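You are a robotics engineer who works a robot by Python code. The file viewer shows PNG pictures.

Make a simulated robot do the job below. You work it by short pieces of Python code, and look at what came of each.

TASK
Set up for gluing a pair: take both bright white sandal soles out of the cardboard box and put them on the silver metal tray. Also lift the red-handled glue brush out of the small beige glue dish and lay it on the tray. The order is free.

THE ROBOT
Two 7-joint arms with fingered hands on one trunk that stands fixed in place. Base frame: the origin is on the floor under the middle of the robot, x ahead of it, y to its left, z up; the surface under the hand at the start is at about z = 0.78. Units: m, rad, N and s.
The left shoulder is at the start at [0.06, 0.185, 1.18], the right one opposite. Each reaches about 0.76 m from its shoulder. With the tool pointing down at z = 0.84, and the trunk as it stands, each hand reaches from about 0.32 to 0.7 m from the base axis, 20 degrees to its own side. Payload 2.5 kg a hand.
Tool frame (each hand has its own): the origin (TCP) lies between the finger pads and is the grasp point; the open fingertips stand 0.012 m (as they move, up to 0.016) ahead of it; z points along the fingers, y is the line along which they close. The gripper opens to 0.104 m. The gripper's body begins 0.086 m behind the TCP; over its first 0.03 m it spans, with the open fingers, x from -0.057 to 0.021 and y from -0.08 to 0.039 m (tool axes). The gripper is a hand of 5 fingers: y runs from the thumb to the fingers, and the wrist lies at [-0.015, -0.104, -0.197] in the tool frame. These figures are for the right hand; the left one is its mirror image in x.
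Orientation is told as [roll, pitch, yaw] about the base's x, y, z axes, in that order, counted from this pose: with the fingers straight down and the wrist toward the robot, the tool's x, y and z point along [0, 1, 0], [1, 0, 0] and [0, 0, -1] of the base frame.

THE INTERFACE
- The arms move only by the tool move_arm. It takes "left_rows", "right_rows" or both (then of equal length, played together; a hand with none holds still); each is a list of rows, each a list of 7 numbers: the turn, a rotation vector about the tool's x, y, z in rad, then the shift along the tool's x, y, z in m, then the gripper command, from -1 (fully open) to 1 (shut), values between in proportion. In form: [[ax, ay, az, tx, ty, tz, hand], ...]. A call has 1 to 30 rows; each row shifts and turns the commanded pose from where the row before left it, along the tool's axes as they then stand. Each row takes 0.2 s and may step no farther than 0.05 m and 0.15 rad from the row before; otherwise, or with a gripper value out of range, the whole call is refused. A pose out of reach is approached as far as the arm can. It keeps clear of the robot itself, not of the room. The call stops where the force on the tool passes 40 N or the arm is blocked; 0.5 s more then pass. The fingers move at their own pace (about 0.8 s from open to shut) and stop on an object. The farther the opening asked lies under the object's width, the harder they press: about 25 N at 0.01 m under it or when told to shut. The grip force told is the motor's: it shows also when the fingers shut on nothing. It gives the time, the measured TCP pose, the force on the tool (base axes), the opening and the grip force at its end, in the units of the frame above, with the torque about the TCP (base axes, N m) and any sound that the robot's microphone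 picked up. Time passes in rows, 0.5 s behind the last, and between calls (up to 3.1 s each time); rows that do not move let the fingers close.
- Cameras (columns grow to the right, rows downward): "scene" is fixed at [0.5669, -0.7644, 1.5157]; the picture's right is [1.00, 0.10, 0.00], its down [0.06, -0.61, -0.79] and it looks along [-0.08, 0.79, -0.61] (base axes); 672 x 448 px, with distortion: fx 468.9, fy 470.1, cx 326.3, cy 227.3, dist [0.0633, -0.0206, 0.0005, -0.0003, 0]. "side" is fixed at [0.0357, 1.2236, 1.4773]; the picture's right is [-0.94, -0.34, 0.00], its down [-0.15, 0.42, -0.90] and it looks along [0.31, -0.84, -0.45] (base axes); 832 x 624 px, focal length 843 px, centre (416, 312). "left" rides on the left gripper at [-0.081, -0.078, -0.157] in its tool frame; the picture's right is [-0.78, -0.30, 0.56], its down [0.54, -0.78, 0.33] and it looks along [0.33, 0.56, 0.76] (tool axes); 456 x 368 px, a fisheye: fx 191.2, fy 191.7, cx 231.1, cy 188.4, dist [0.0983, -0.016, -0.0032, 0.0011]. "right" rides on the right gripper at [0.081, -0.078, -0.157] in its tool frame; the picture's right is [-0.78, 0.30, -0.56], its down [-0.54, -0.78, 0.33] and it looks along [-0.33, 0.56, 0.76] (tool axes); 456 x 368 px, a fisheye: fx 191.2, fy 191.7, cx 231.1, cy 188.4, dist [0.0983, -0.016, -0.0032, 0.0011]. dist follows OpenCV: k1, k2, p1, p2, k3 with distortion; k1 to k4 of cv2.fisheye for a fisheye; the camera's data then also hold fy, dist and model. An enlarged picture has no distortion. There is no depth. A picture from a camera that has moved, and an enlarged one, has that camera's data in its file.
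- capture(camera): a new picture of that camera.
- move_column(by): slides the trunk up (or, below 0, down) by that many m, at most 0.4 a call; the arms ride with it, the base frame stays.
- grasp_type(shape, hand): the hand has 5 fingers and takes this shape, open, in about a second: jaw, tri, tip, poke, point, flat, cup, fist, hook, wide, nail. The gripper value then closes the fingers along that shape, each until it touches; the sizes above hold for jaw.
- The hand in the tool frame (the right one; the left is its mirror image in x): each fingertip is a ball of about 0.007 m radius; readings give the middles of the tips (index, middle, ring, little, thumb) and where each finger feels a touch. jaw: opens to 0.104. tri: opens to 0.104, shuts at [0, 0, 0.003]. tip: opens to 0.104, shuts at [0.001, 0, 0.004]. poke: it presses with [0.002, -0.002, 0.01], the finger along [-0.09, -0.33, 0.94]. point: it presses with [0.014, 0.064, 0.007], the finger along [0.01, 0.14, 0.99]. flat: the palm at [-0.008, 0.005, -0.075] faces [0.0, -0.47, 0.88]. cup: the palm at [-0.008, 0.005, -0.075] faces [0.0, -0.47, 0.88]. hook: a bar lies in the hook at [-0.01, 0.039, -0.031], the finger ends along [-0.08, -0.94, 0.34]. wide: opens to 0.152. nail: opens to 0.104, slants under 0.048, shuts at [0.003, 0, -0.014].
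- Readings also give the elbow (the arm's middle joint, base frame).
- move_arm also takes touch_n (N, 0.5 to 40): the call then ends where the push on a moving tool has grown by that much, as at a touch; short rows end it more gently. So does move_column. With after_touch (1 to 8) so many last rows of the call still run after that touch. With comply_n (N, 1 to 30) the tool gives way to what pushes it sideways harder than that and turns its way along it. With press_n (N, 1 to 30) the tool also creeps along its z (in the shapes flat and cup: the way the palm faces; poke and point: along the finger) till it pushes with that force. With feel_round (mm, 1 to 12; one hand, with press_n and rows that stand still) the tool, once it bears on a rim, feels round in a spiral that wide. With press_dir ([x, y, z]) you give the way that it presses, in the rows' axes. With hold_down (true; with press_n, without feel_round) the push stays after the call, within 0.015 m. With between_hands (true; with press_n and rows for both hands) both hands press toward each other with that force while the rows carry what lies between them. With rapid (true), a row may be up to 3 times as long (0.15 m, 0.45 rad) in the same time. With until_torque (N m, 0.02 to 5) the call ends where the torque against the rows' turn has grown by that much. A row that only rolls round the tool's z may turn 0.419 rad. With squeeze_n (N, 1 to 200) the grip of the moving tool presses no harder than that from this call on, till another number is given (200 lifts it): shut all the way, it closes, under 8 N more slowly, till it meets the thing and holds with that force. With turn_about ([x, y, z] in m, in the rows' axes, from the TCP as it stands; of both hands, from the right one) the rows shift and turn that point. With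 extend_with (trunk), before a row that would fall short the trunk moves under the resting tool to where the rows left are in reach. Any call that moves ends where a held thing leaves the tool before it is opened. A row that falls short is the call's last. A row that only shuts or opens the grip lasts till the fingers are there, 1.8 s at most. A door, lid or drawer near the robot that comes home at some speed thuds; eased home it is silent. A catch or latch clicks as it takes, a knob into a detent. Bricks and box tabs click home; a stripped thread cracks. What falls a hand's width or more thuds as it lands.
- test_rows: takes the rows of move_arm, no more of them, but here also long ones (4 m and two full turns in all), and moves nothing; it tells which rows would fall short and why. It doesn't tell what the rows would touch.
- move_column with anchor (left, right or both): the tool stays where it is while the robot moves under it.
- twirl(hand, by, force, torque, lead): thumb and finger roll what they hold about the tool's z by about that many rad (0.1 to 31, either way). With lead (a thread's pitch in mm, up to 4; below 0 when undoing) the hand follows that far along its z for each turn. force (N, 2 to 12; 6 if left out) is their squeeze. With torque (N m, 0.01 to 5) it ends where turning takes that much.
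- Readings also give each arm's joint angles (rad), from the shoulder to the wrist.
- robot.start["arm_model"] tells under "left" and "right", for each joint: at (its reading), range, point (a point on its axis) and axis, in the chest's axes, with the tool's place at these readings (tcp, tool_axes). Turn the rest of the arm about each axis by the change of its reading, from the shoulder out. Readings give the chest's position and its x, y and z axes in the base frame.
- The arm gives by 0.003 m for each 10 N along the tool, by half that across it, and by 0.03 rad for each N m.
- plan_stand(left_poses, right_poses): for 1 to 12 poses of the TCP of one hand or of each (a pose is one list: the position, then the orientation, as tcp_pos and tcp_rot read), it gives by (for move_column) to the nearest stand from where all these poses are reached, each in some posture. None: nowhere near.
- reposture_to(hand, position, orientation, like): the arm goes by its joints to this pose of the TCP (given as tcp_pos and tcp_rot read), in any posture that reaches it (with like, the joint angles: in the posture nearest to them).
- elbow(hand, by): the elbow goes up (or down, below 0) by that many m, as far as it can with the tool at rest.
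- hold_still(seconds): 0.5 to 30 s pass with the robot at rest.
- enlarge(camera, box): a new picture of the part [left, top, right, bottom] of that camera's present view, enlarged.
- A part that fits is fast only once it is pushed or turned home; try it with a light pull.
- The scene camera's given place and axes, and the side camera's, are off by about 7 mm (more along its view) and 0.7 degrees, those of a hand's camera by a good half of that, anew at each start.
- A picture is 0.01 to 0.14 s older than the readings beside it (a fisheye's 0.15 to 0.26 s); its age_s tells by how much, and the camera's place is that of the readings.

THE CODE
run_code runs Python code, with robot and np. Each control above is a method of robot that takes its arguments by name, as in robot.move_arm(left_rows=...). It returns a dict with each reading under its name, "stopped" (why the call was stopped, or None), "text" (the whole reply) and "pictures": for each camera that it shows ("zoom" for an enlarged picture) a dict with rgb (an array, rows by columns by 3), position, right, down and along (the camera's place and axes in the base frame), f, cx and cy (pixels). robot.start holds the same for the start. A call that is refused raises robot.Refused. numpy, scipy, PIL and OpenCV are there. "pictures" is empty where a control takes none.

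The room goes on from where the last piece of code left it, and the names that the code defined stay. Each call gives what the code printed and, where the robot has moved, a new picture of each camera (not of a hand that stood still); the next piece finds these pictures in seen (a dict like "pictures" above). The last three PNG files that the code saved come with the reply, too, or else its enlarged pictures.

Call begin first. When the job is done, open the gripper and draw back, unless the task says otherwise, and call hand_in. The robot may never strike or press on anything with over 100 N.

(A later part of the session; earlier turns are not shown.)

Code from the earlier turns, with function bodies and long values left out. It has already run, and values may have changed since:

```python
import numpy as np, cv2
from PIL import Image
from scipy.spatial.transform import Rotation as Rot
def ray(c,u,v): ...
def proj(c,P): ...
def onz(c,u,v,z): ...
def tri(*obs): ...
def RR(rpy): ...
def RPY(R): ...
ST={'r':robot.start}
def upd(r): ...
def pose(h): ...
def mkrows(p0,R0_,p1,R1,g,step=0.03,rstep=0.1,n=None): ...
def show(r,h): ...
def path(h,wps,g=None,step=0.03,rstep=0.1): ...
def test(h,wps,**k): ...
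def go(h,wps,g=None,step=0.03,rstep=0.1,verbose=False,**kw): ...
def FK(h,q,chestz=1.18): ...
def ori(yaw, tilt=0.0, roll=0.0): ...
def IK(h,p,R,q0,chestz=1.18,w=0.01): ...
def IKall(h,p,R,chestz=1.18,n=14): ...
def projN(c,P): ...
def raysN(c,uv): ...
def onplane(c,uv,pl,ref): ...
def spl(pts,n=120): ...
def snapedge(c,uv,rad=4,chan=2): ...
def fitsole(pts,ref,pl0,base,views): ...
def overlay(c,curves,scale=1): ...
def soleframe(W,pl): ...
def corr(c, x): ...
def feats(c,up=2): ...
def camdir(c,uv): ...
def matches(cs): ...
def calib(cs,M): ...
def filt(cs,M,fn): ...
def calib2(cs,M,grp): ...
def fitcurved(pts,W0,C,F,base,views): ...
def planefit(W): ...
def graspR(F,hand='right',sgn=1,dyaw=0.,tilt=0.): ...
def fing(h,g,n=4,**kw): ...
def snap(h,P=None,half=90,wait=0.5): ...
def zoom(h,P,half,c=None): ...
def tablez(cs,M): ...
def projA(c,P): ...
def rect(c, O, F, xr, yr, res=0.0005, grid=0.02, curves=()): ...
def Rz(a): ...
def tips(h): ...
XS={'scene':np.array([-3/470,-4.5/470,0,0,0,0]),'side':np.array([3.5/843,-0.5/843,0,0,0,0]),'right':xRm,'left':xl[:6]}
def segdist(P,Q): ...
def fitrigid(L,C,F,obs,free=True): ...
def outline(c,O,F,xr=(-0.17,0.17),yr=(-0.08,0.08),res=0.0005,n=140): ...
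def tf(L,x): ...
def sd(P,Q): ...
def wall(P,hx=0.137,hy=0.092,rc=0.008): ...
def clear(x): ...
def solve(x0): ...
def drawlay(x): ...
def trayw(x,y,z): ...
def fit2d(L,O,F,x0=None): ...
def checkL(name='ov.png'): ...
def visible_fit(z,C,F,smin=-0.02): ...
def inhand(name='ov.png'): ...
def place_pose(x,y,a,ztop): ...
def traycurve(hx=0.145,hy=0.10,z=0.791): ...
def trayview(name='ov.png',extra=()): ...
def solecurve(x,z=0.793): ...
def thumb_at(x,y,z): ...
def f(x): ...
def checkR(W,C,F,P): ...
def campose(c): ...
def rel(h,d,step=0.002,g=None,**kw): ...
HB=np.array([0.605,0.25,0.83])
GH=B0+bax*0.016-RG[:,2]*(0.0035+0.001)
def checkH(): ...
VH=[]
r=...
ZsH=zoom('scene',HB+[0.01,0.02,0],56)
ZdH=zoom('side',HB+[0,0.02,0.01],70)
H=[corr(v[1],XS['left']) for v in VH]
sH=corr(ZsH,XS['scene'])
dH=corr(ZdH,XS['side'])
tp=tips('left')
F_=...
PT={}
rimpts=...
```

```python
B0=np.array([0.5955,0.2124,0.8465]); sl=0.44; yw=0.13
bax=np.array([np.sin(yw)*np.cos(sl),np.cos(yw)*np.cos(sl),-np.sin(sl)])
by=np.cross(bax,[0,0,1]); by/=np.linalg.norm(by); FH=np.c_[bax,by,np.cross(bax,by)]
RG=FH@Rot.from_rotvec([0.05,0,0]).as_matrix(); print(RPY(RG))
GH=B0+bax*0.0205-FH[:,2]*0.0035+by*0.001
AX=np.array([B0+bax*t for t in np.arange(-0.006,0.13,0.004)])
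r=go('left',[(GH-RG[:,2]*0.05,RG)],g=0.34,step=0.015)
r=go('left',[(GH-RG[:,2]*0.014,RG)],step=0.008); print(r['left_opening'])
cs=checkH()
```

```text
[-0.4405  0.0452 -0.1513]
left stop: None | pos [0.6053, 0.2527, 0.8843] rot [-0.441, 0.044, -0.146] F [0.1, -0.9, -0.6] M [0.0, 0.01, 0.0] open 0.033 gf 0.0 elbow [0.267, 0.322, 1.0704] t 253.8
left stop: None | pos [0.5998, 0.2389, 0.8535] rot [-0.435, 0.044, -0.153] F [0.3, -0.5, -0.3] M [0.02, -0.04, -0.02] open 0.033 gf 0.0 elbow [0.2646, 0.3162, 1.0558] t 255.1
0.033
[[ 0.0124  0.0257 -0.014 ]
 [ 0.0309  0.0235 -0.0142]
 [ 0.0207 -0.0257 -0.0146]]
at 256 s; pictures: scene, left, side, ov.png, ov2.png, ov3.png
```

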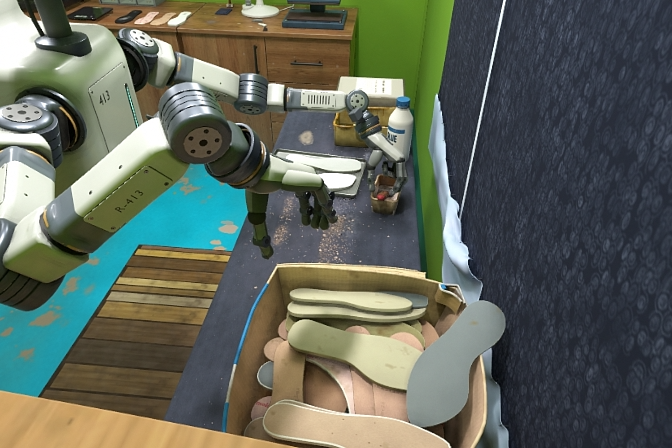

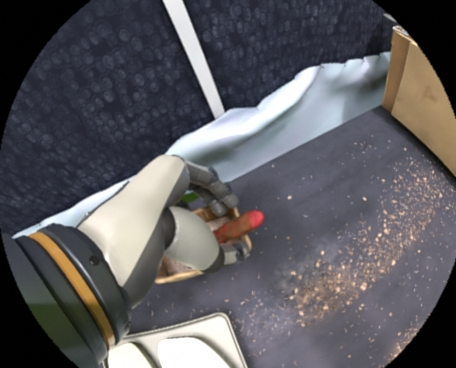

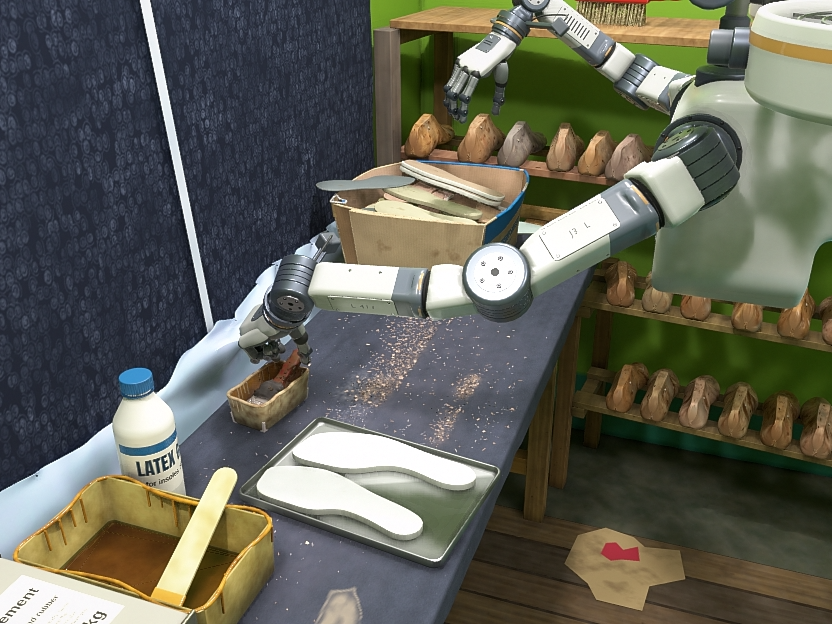

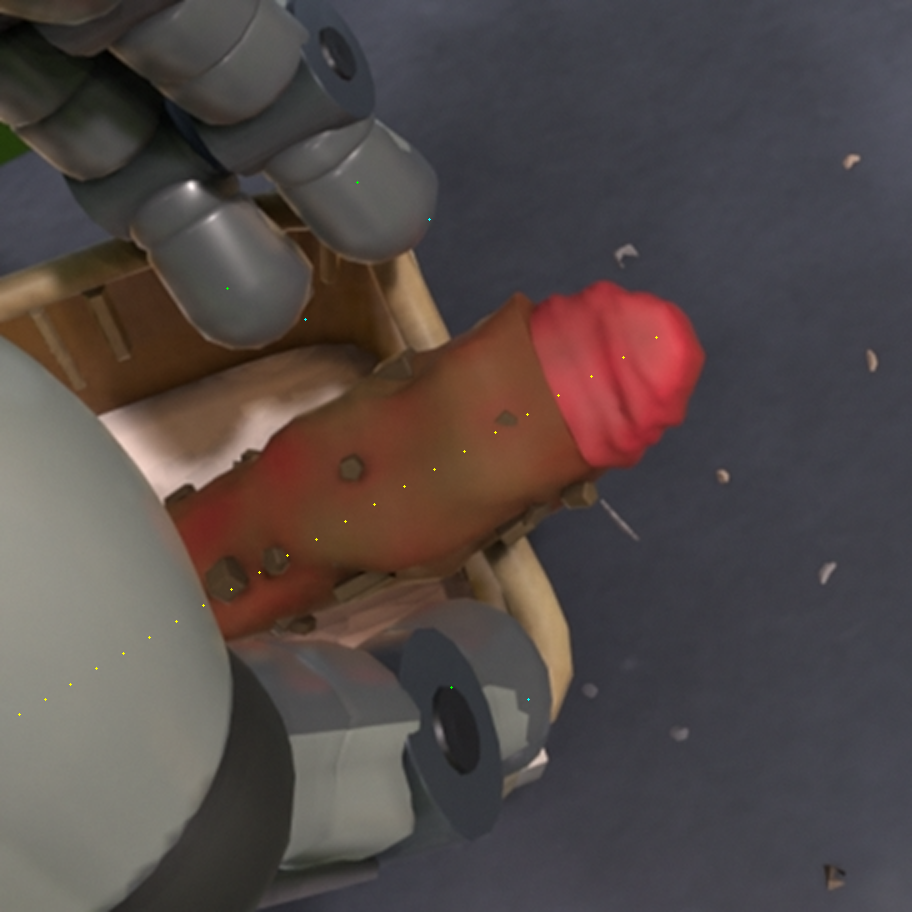

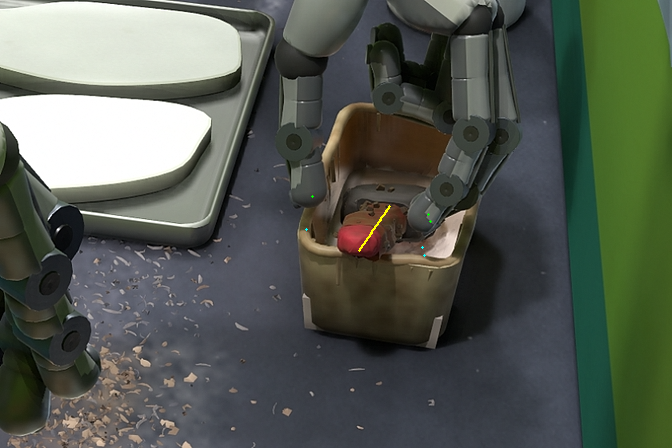

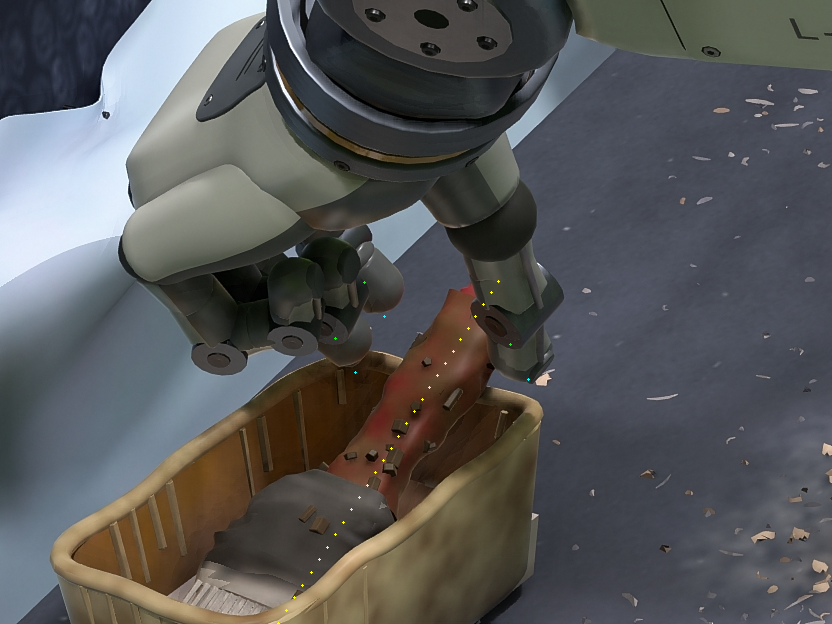

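```python
r=rel('left',RG[:,2]*0.007+RG[:,1]*0.001,0.0025,touch_n=2.2); print(r.get('left_touch'))
for i in range(9):
    d=((tips('left')[[0,1,4]]-B0)@FH)[:,2]
    if r.get('left_touch') or d.mean()>0.003: break
    r=rel('left',RG[:,2]*0.0015,0.002,touch_n=2.0); print(d,r.get('left_touch'))
print(r['left_fingertips'])
cs=checkH()
```

```text
left stop: None | pos [0.6, 0.2365, 0.8468] rot [-0.435, 0.044, -0.153] F [0.2, -0.2, 0.5] M [0.01, 0.02, 0.01] open 0.033 gf 0.0 elbow [0.2602, 0.3124, 1.0523] t 256.7
None
left stop: None | pos [0.6002, 0.2358, 0.8462] rot [-0.435, 0.044, -0.153] F [-0.4, -0.2, -0.6] M [0.0, 0.0, 0.0] open 0.033 gf 0.1 elbow [0.2647, 0.3063, 1.0521] t 257.2
[-0.0056 -0.0059 -0.0087] None
left stop: None | pos [0.5985, 0.2341, 0.8445] rot [-0.435, 0.044, -0.153] F [0.4, 0.2, -0.1] M [-0.01, 0.01, -0.01] open 0.033 gf 0.0 elbow [0.2612, 0.3093, 1.0514] t 257.9
[-0.0047 -0.0051 -0.0078] None
left stop: None | pos [0.5995, 0.2353, 0.843] rot [-0.435, 0.048, -0.154] F [0.3, 0.1, -0.3] M [-0.01, 0.02, -0.01] open 0.033 gf 0.0 elbow [0.2642, 0.3117, 1.0517] t 258.4
[-0.0024 -0.0027 -0.0055] None
left stop: None | pos [0.5994, 0.2341, 0.842] rot [-0.437, 0.044, -0.155] F [-0.8, 0.4, 0.2] M [0.01, 0.04, 0.05] open 0.0333 gf 0.1 elbow [0.2635, 0.3105, 1.0521] t 259.1
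[-0.0015 -0.0018 -0.0048] [None, None, None, None, [0.0048, -0.0275, 0.012]]
[[-0.0088, 0.0258, 0.0038], [0.0097, 0.0235, 0.0037], [0.0252, -0.0074, -0.055], [0.0366, -0.0084, -0.0623], [-0.0006, -0.0256, 0.0033]]
[[ 0.013   0.0268 -0.0012]
 [ 0.0315  0.0245 -0.0014]
 [ 0.0215 -0.0237 -0.0027]]
at 260 s; pictures: scene, left, side, ov.png, ov2.png, ov3.png
```

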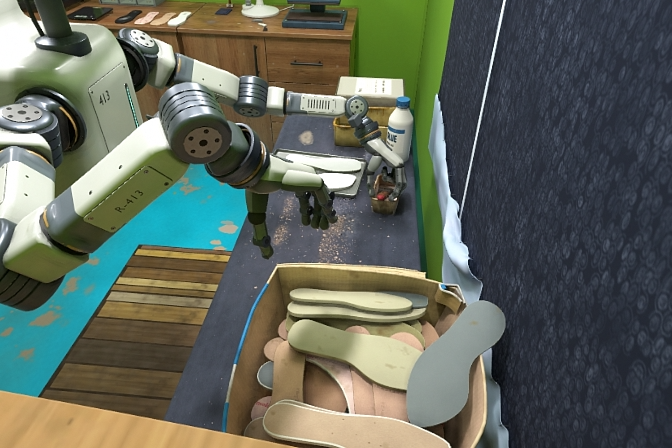

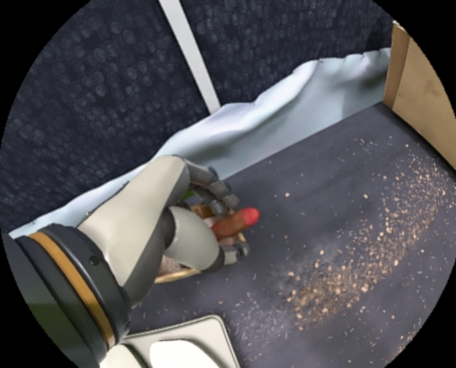

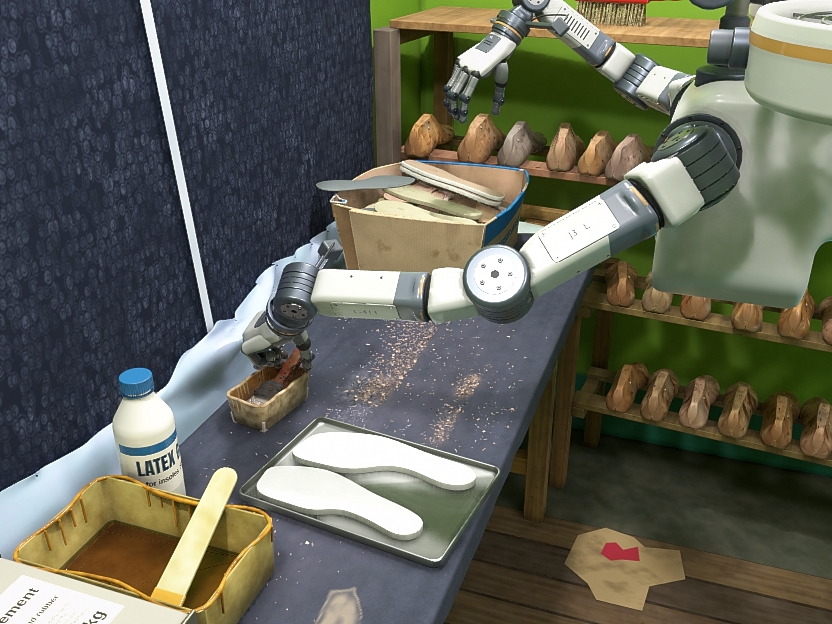

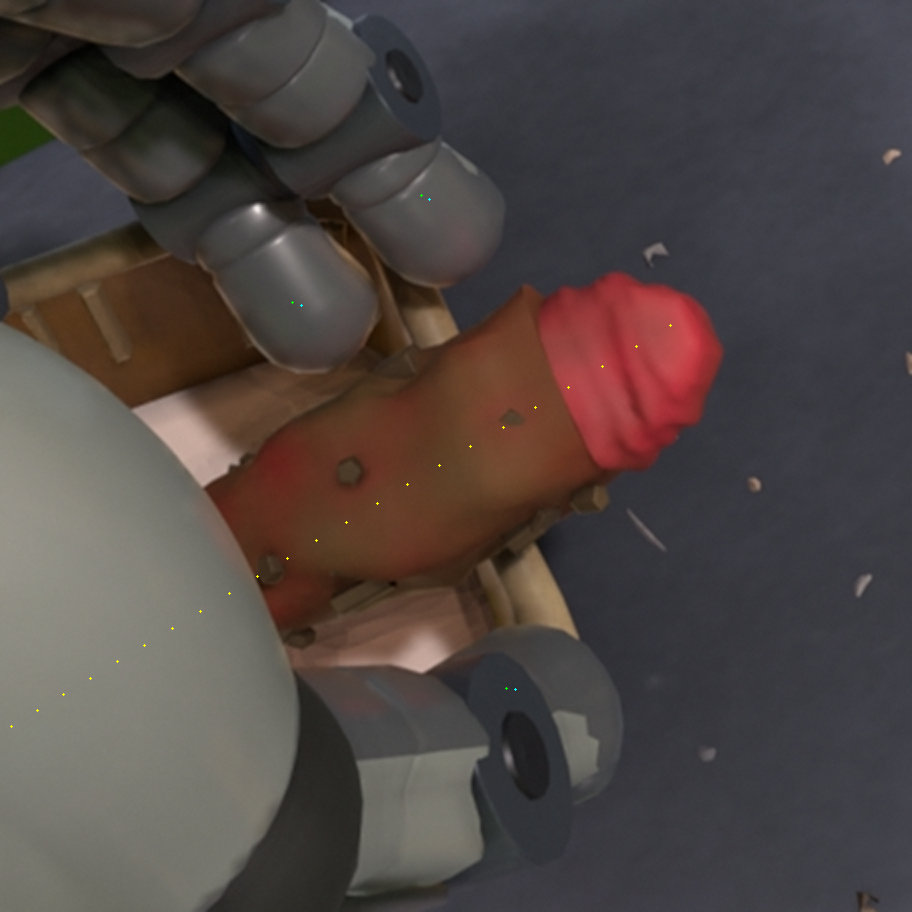

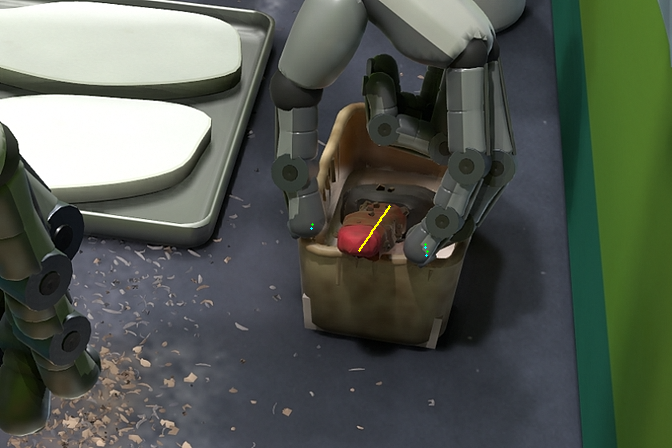

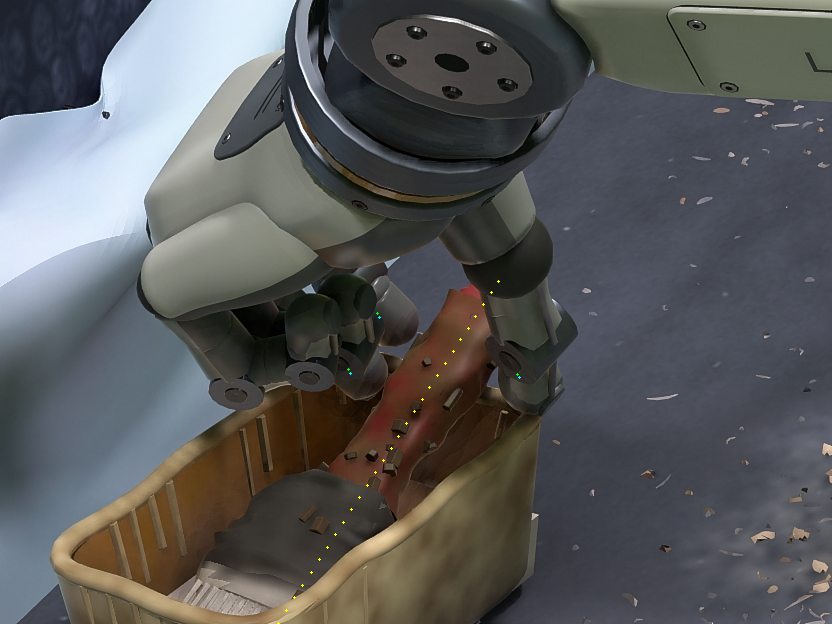

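```python
r=fing('left',0.46,2); print(r['left_opening'],r['left_fingertips'],r.get('left_touch'))
r=fing('left',0.54,2); print(r['left_opening'],r['left_fingertips'],r.get('left_touch'),r['left_force'])
for i in range(4):
    if r.get('left_touch'): break
    r=rel('left',RG[:,2]*0.0012,0.002,touch_n=2.0); print(((tips('left')[[0,1,4]]-B0)@FH)[:,2],r.get('left_touch'))
cs=checkH()
```

```text
0.0283 [[-0.0085, 0.0205, 0.0046], [0.0087, 0.0207, 0.0042], [0.0252, -0.0074, -0.055], [0.0366, -0.0084, -0.0623], [-0.0003, -0.0221, 0.0027]] None
0.0229 [[-0.0089, 0.0194, 0.0045], [0.0091, 0.0186, 0.0041], [0.0252, -0.0074, -0.055], [0.0366, -0.0084, -0.0623], [-0.0002, -0.0193, 0.0028]] None [0.1, -0.4, 0.0]
left stop: None | pos [0.5994, 0.2345, 0.841] rot [-0.437, 0.044, -0.154] F [0.1, 0.6, 0.7] M [-0.02, 0.02, -0.03] open 0.0229 gf 0.1 elbow [0.262, 0.3097, 1.0522] t 262.5
[ 0.0009  0.0007 -0.0027] [None, None, None, None, [0.0014, -0.0229, 0.012]]
[[ 0.0136  0.0202  0.    ]
 [ 0.0317  0.0203 -0.0002]
 [ 0.0224 -0.0185 -0.0017]]
at 263 s; pictures: scene, left, side, ov.png, ov2.png, ov3.png
```

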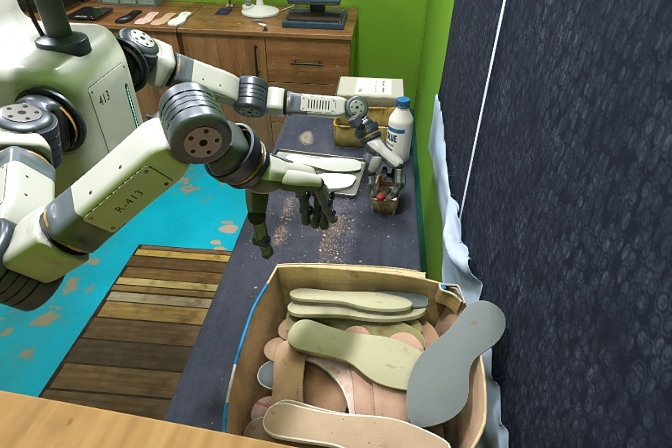

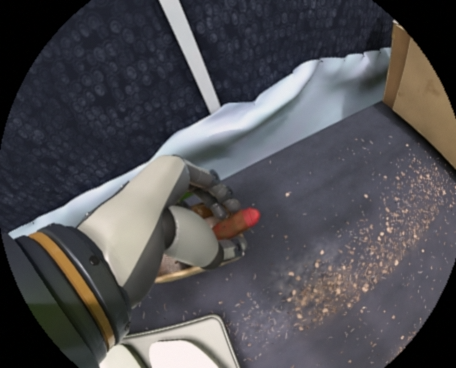

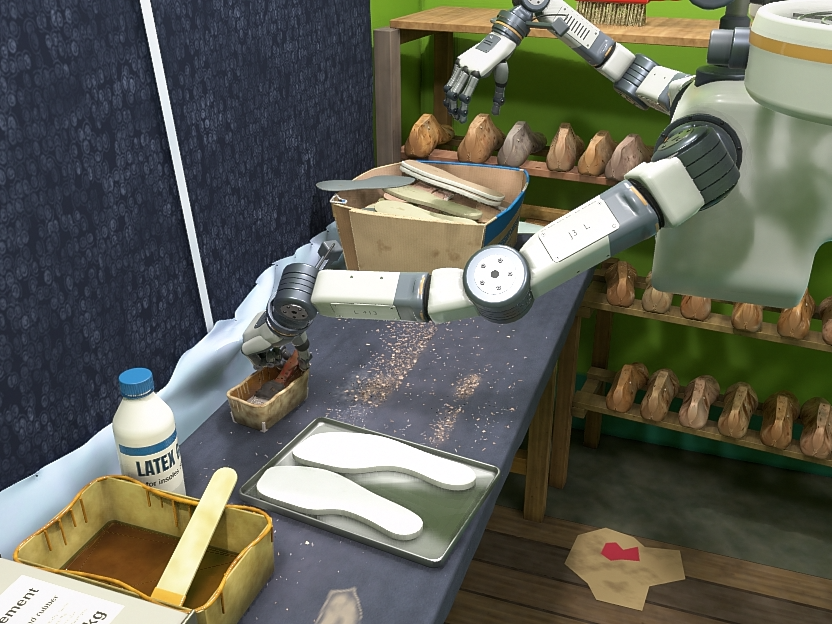

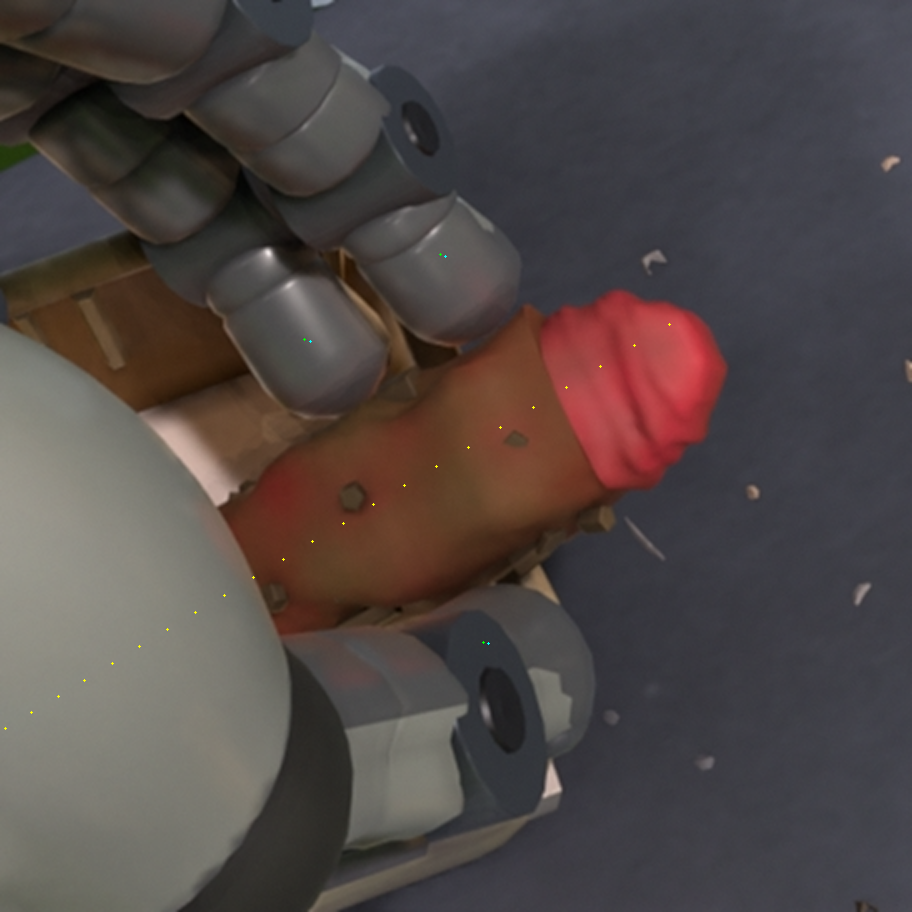

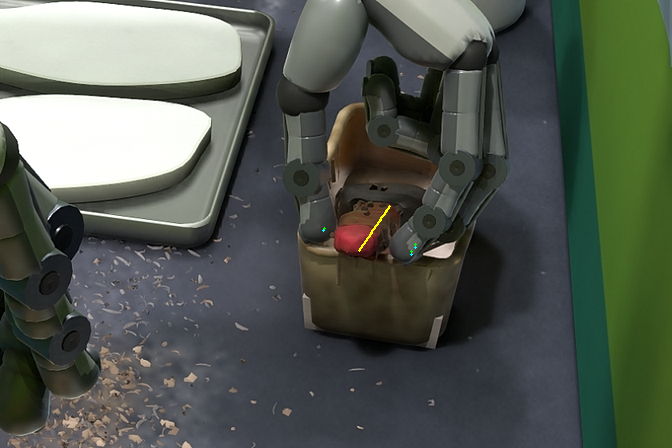

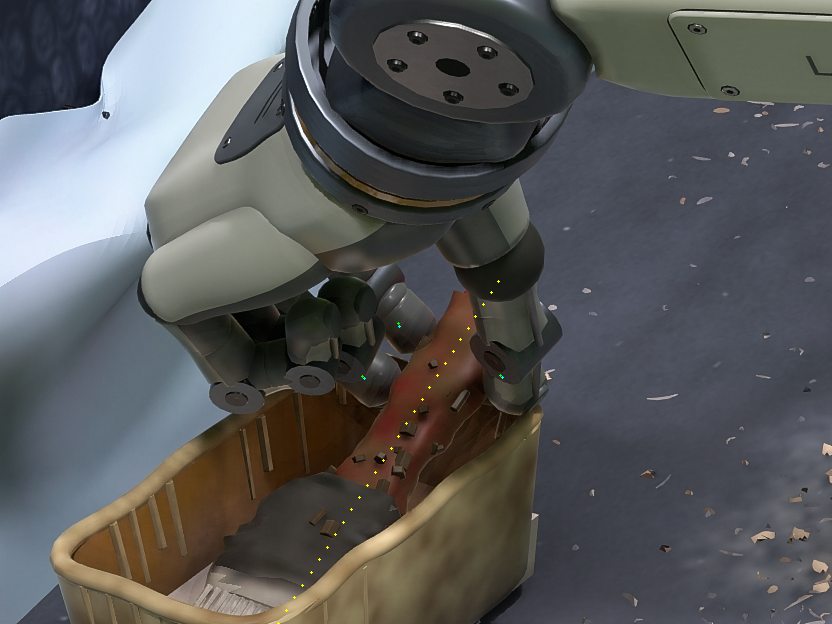

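```python
r=fing('left',1.0,4,squeeze_n=7); show(r,'left')
def normals(r):
    for k in (0,1,4):
        t=r.get('left_touch'); 
        if t and t[k]: print(k,r['left_fingertips'][k],(np.array(t[k])-r['left_fingertips'][k])*1000)
normals(r)
r=upd(robot.hold_still(seconds=1.5)); print(r['left_opening'],r['left_gripper_force'],r.get('left_mean force')); normals(r)
cs=checkH()
```

```text
left stop: None | pos [0.5994, 0.2343, 0.8407] rot [-0.437, 0.044, -0.154] F [0.3, 0.5, -0.5] M [0.02, 0.0, -0.04] open 0.0188 gf 6.9 elbow [0.2645, 0.3062, 1.0514] t 264.5
0 [-0.0074, 0.0151, 0.0039] [ 0.8 -7.1 -0.9]
1 [0.0082, 0.0161, 0.0035] [-0.4 -5.3  1.6]
4 [-0.0004, -0.0163, 0.0031] [ 0.3  5.1 -1.3]
0.0184 7.5 [0.44, 0.27, -0.18]
0 [-0.0088, 0.0144, 0.004] [ 0.7 -5.   0. ]
1 [0.0082, 0.0161, 0.0035] [-0.4 -4.7  1.4]
4 [-0.0004, -0.0163, 0.0031] [ 0.8  5.1 -0.8]
[[ 0.0138  0.0152 -0.0004]
 [ 0.0308  0.0169 -0.0009]
 [ 0.0223 -0.0155 -0.0013]]
at 266 s; pictures: scene, left, side, ov.png, ov2.png, ov3.png
```

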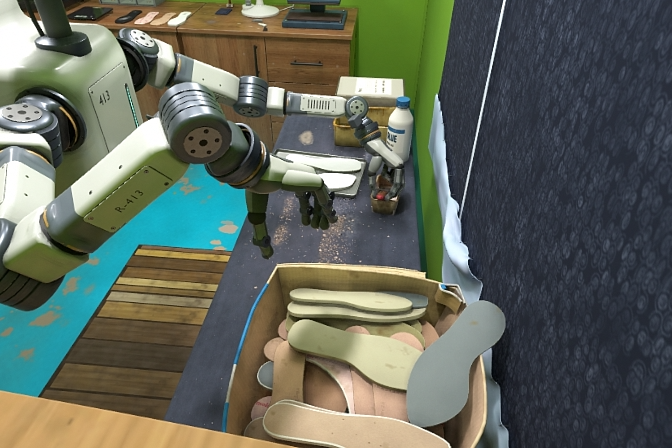

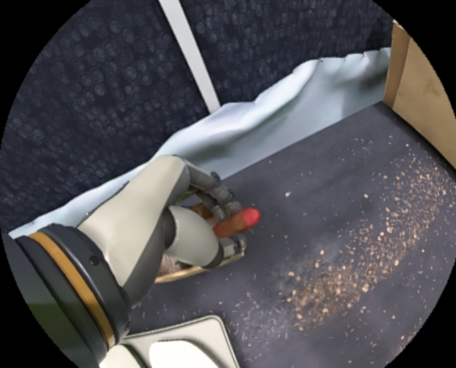

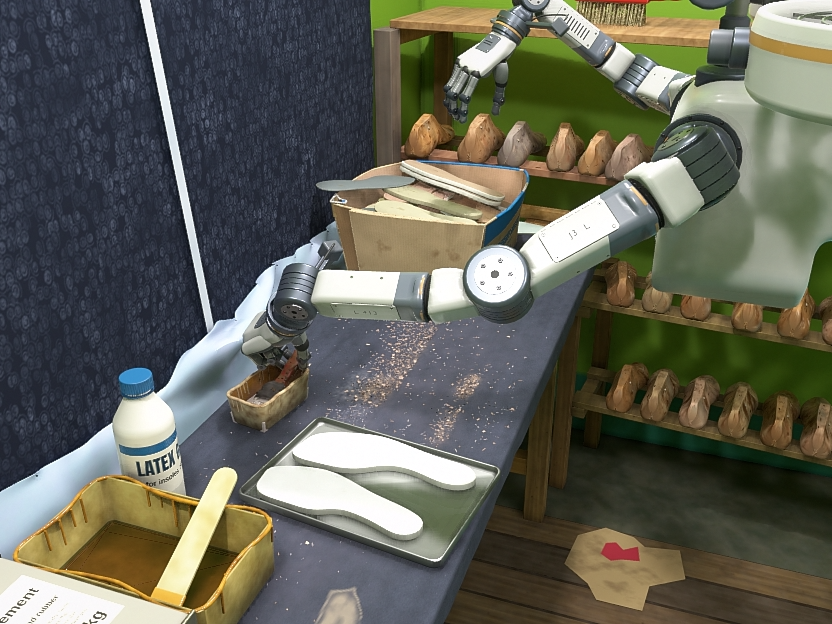

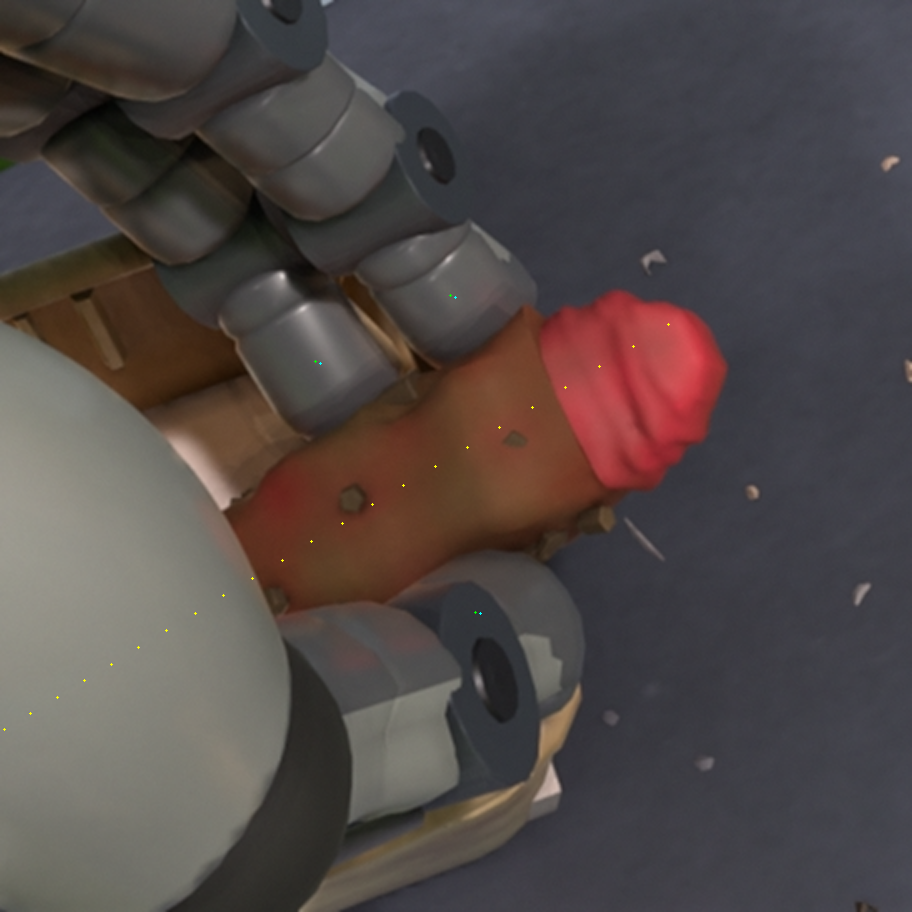

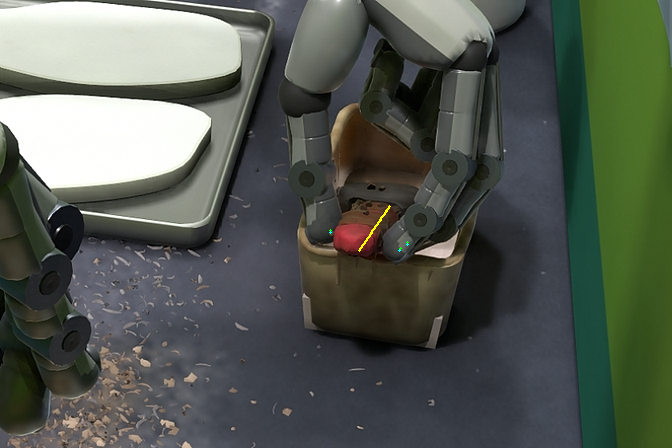

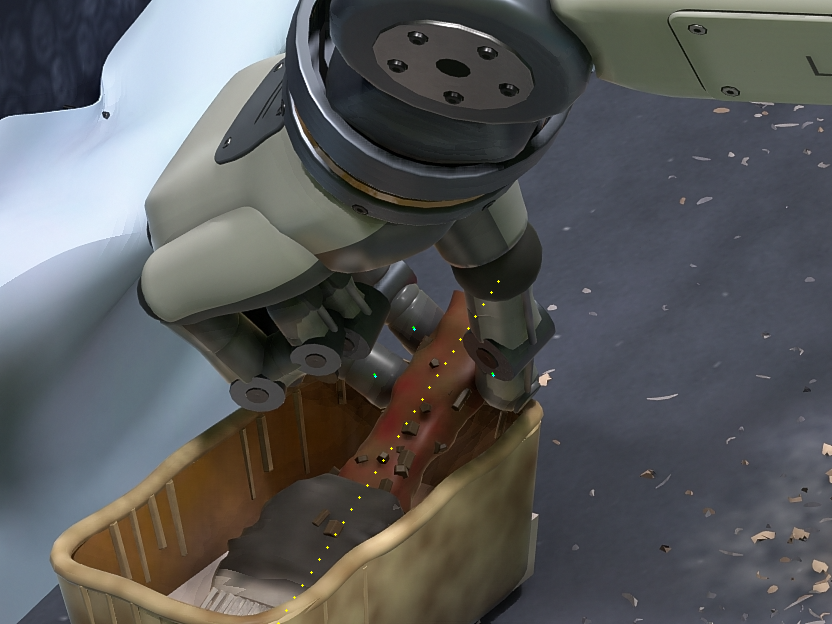

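```python
r=fing('left',1.0,3,squeeze_n=10); print(r['left_opening'],r['left_gripper_force'],r.get('left_mean force')); normals(r)
r=rel('left',[0.001,0,0.008],0.002); normals(r)
if not r['stopped']: r=rel('left',[0.002,0,0.014],0.0025); normals(r)
c,z=snap('left',GH+[0,0.03,0.01],70,wait=1.0); print(ST['r'].get('left_mean force'),ST['r']['left_opening'])
zs=zoom('scene',GH+[0,0.01,0.005],56); zd=zoom('side',GH+[0,0.04,0.0],70)
```

```text
0.0188 10.2 [0.02, -0.16, -0.01]
0 [-0.0088, 0.0144, 0.004] [ 0.7 -4.3 -0.8]
1 [0.0086, 0.0153, 0.0042] [ 0.5 -4.7  0.7]
4 [-0.0004, -0.0163, 0.0031] [ 0.8  5.1 -0.9]
left stop: None | pos [0.5989, 0.2337, 0.8493] rot [-0.437, 0.044, -0.154] F [0.4, 0.8, 0.0] M [-0.02, -0.01, -0.04] open 0.0186 gf 10.6 elbow [0.2583, 0.3121, 1.0521] t 268.6
0 [-0.0088, 0.0144, 0.004] [ 0.1 -4.3 -1.4]
1 [0.0086, 0.0153, 0.0042] [ 0.3 -4.2  1. ]
4 [-0.0004, -0.0163, 0.0031] [-0.6  4.5  0. ]
left stop: None | pos [0.6021, 0.2329, 0.8626] rot [-0.437, 0.044, -0.154] F [0.8, -0.5, -0.7] M [-0.01, 0.0, 0.03] open 0.0186 gf 10.3 elbow [0.2635, 0.3119, 1.057] t 270.2
0 [-0.0088, 0.0144, 0.004] [ 1.1 -3.9 -0.4]
1 [0.0088, 0.0147, 0.0038] [-0.4 -4.3  1.4]
4 [-0.0004, -0.0163, 0.0031] [ 0.1  5.  -0.1]
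[0.01, 0.31, -0.58] 0.0186
at 271 s; pictures: scene, left, side, 482_zoom.png, 483_zoom.png, 484_zoom.png
```

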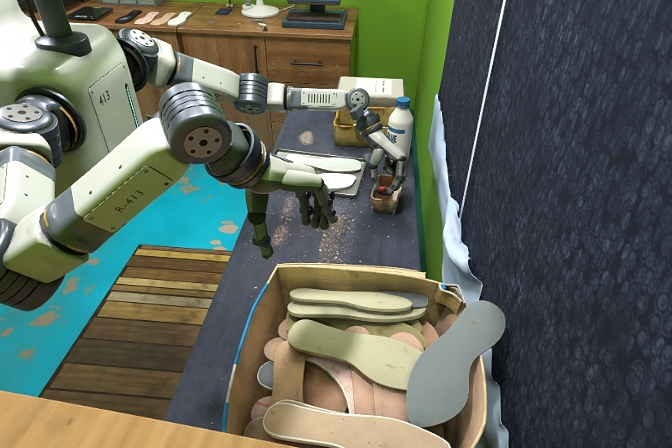

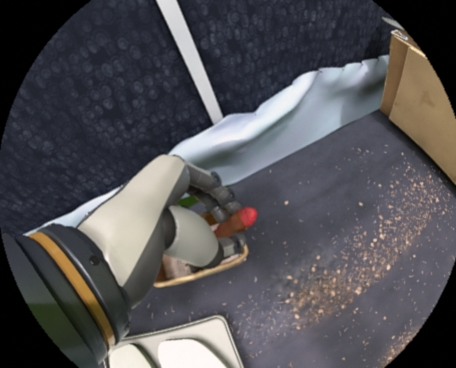

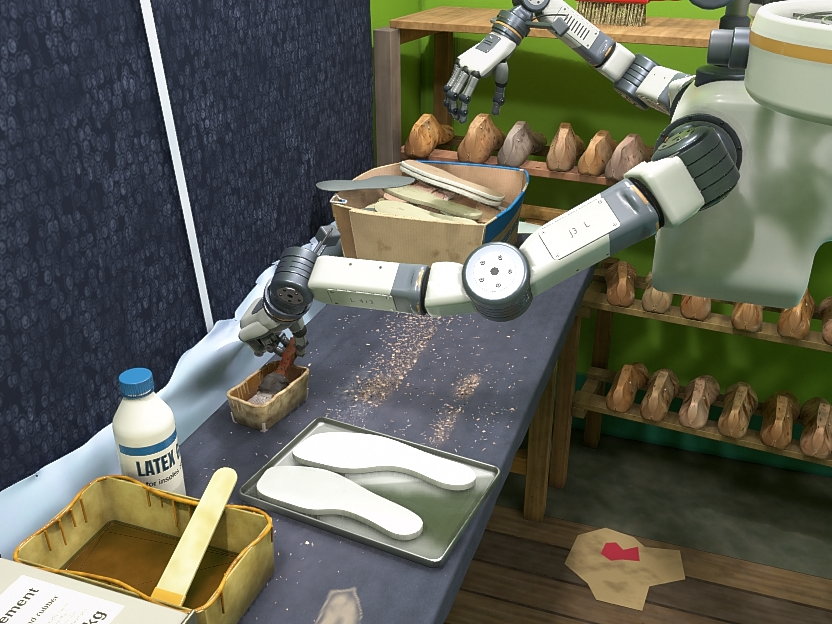

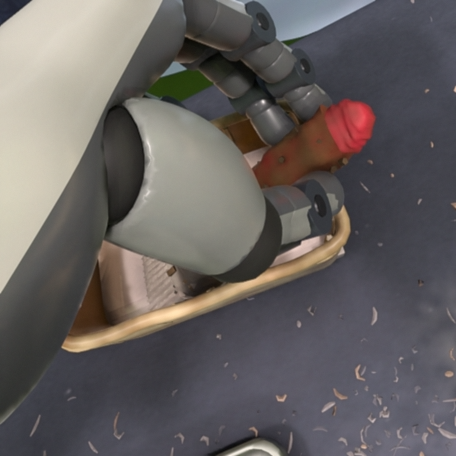

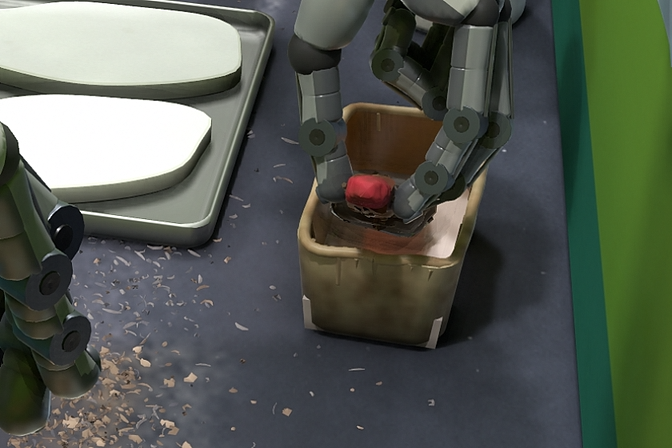

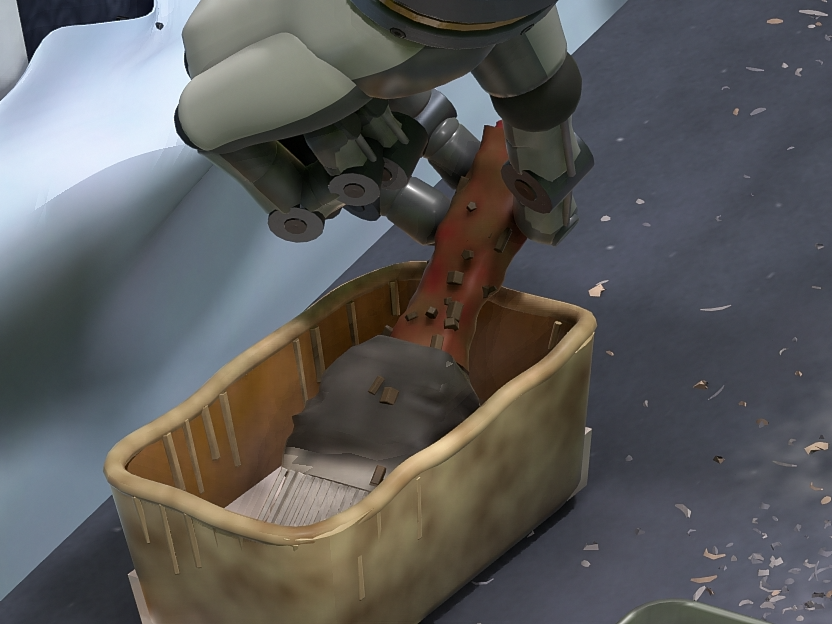

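```python
BOX=[210,310,350,415]
def sidez(): return robot.enlarge(camera='side',box=BOX)['pictures']['zoom']
za=sidez()
r=fing('left',1.0,2,squeeze_n=14); print(r['left_opening'],r['left_gripper_force']); normals(r)
r=rel('left',[0,0,0.012],0.002); normals(r)
zb=sidez()
r=upd(robot.hold_still(seconds=3)); print(r.get('left_mean force'),r['left_opening'],r['left_gripper_force'],r['left_moment']); normals(r)
zc=sidez()
```

```text
0.0167 14.3
0 [-0.0088, 0.0137, 0.0042] [ 1.  -3.4  0.6]
1 [0.0081, 0.0143, 0.0038] [ 0.3 -4.4  1. ]
4 [0.0004, -0.0162, 0.003] [ 1.   5.3 -0.4]
left stop: None | pos [0.6028, 0.2319, 0.8742] rot [-0.437, 0.044, -0.154] F [0.3, 0.7, -0.5] M [0.03, -0.04, -0.04] open 0.0161 gf 13.4 elbow [0.2606, 0.3157, 1.0601] t 273.3
0 [-0.0088, 0.0137, 0.0042] [ 0.7 -3.4  0.1]
1 [0.0081, 0.0143, 0.0038] [-0.6 -4.2  1.2]
4 [0.0003, -0.0161, 0.0025] [-0.1  4.6  0.3]
[0.01, 0.12, -0.34] 0.0154 14.1 [-0.01, -0.01, 0.0]
0 [-0.0088, 0.0137, 0.0042] [ 0.8 -3.2 -0.4]
1 [0.0081, 0.0143, 0.0038] [-0.3 -3.8  2. ]
4 [0.0003, -0.0161, 0.0025] [-0.4  5.6  0.8]
at 276 s; pictures: scene, left, side, 486_zoom.png, 489_zoom.png, 491_zoom.png
```

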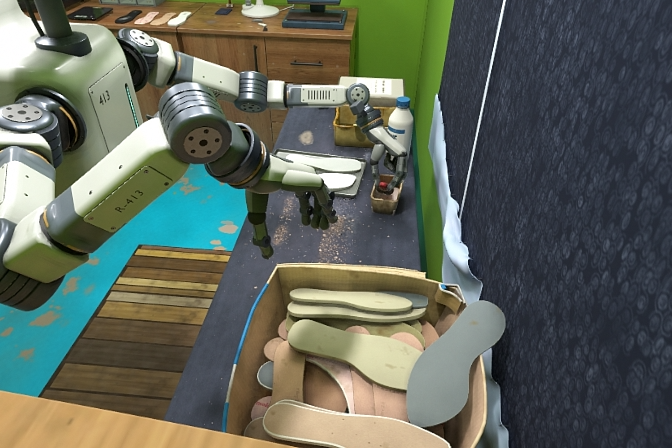

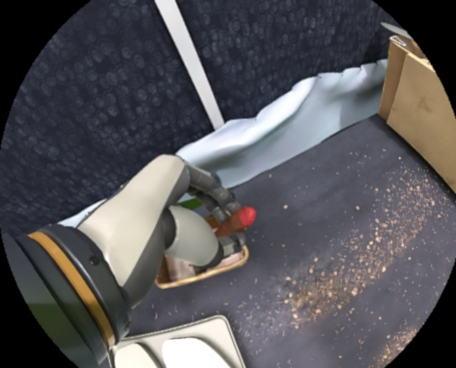

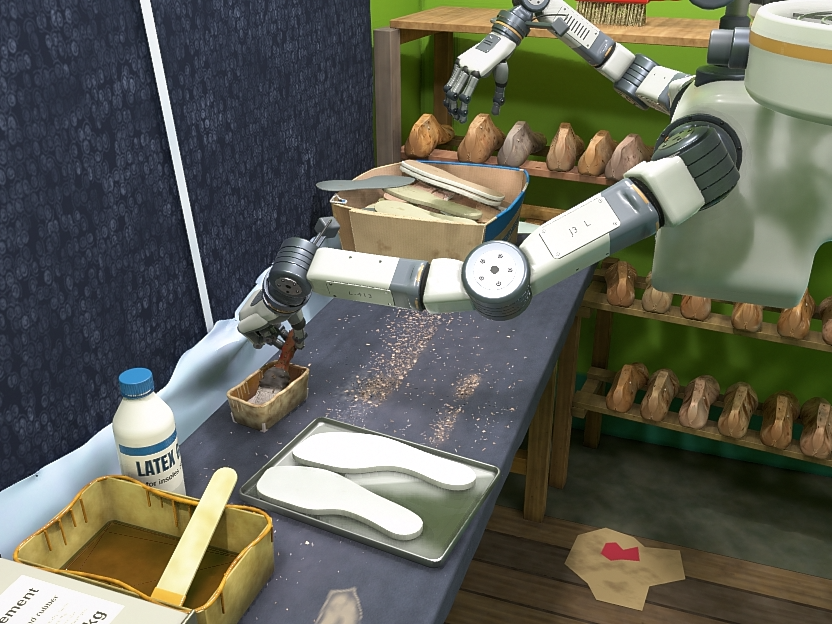

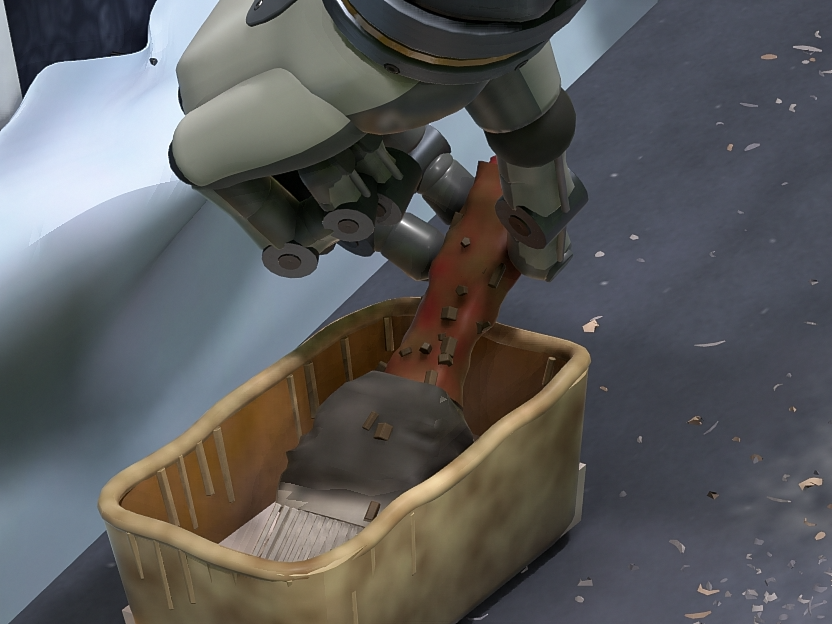

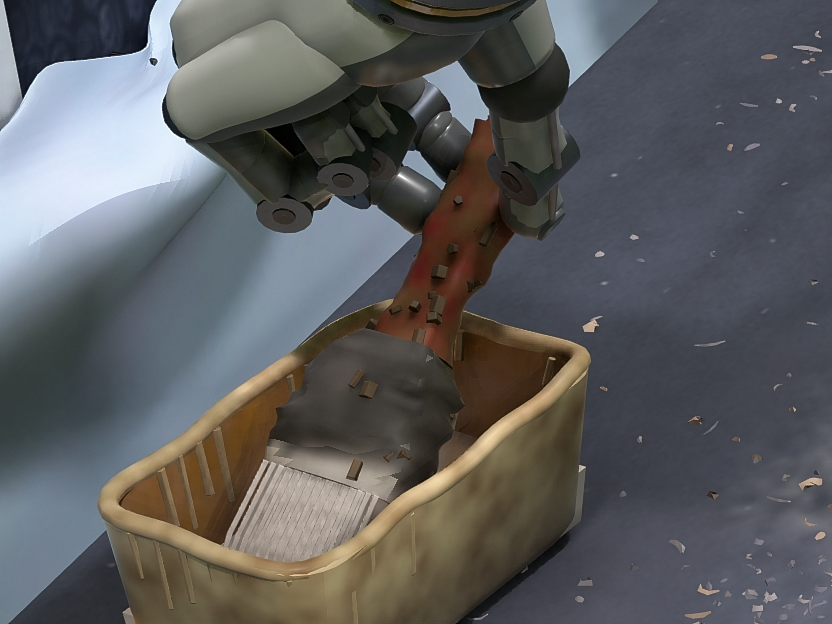

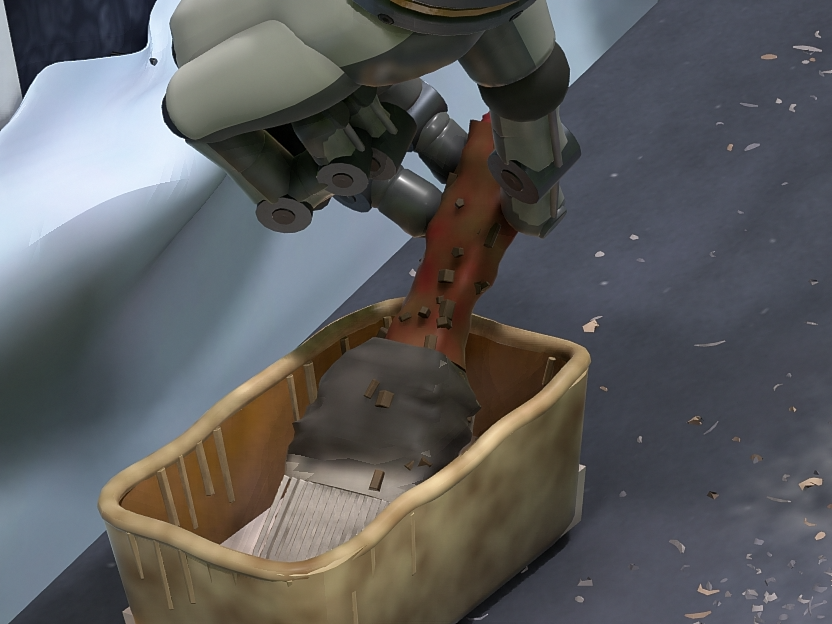

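```python
za=sidez()
r=go('left',[([0.6035,0.2305,0.858],None)],step=0.004,touch_n=3.0,squeeze_n=10); normals(r)
r=go('left',[([0.6035,0.2305,0.843],None)],step=0.002,touch_n=2.5); normals(r)
zb=sidez(); zs=zoom('scene',GH+[0,0.01,0.005],56)
```

```text
left stop: None | pos [0.6026, 0.2309, 0.8581] rot [-0.436, 0.046, -0.154] F [0.0, 0.3, 0.0] M [0.05, 0.01, 0.0] open 0.0165 gf 10.2 elbow [0.267, 0.3116, 1.0544] t 277.8
0 [-0.0082, 0.0155, 0.0039] [ 1.  -5.6 -0.9]
1 [0.0082, 0.0133, 0.0027] [ 0.5 -3.5  2.6]
4 [0.0003, -0.0161, 0.0025] [-0.9  4.9 -0.2]
left stop: stopped in row 8 (left hand): the force on the tool changed by as much as was asked; the commanded pose now lies on the row's line, as far along as the tool got | pos [0.6032, 0.2317, 0.8443] rot [-0.436, 0.046, -0.154] F [0.2, 0.0, 0.9] M [0.01, -0.04, 0.04] open 0.0159 gf 10.1 elbow [0.2636, 0.3034, 1.055] t 280.2
0 [-0.0085, 0.0136, 0.0036] [ 0.5 -4.4  1. ]
1 [0.0095, 0.0156, 0.0041] [-0.4 -5.4  1.2]
4 [0.0014, -0.0164, 0.0033] [-0.7  5.1  1.2]
at 280 s; pictures: scene, left, side, 493_zoom.png, 496_zoom.png, 497_zoom.png
```

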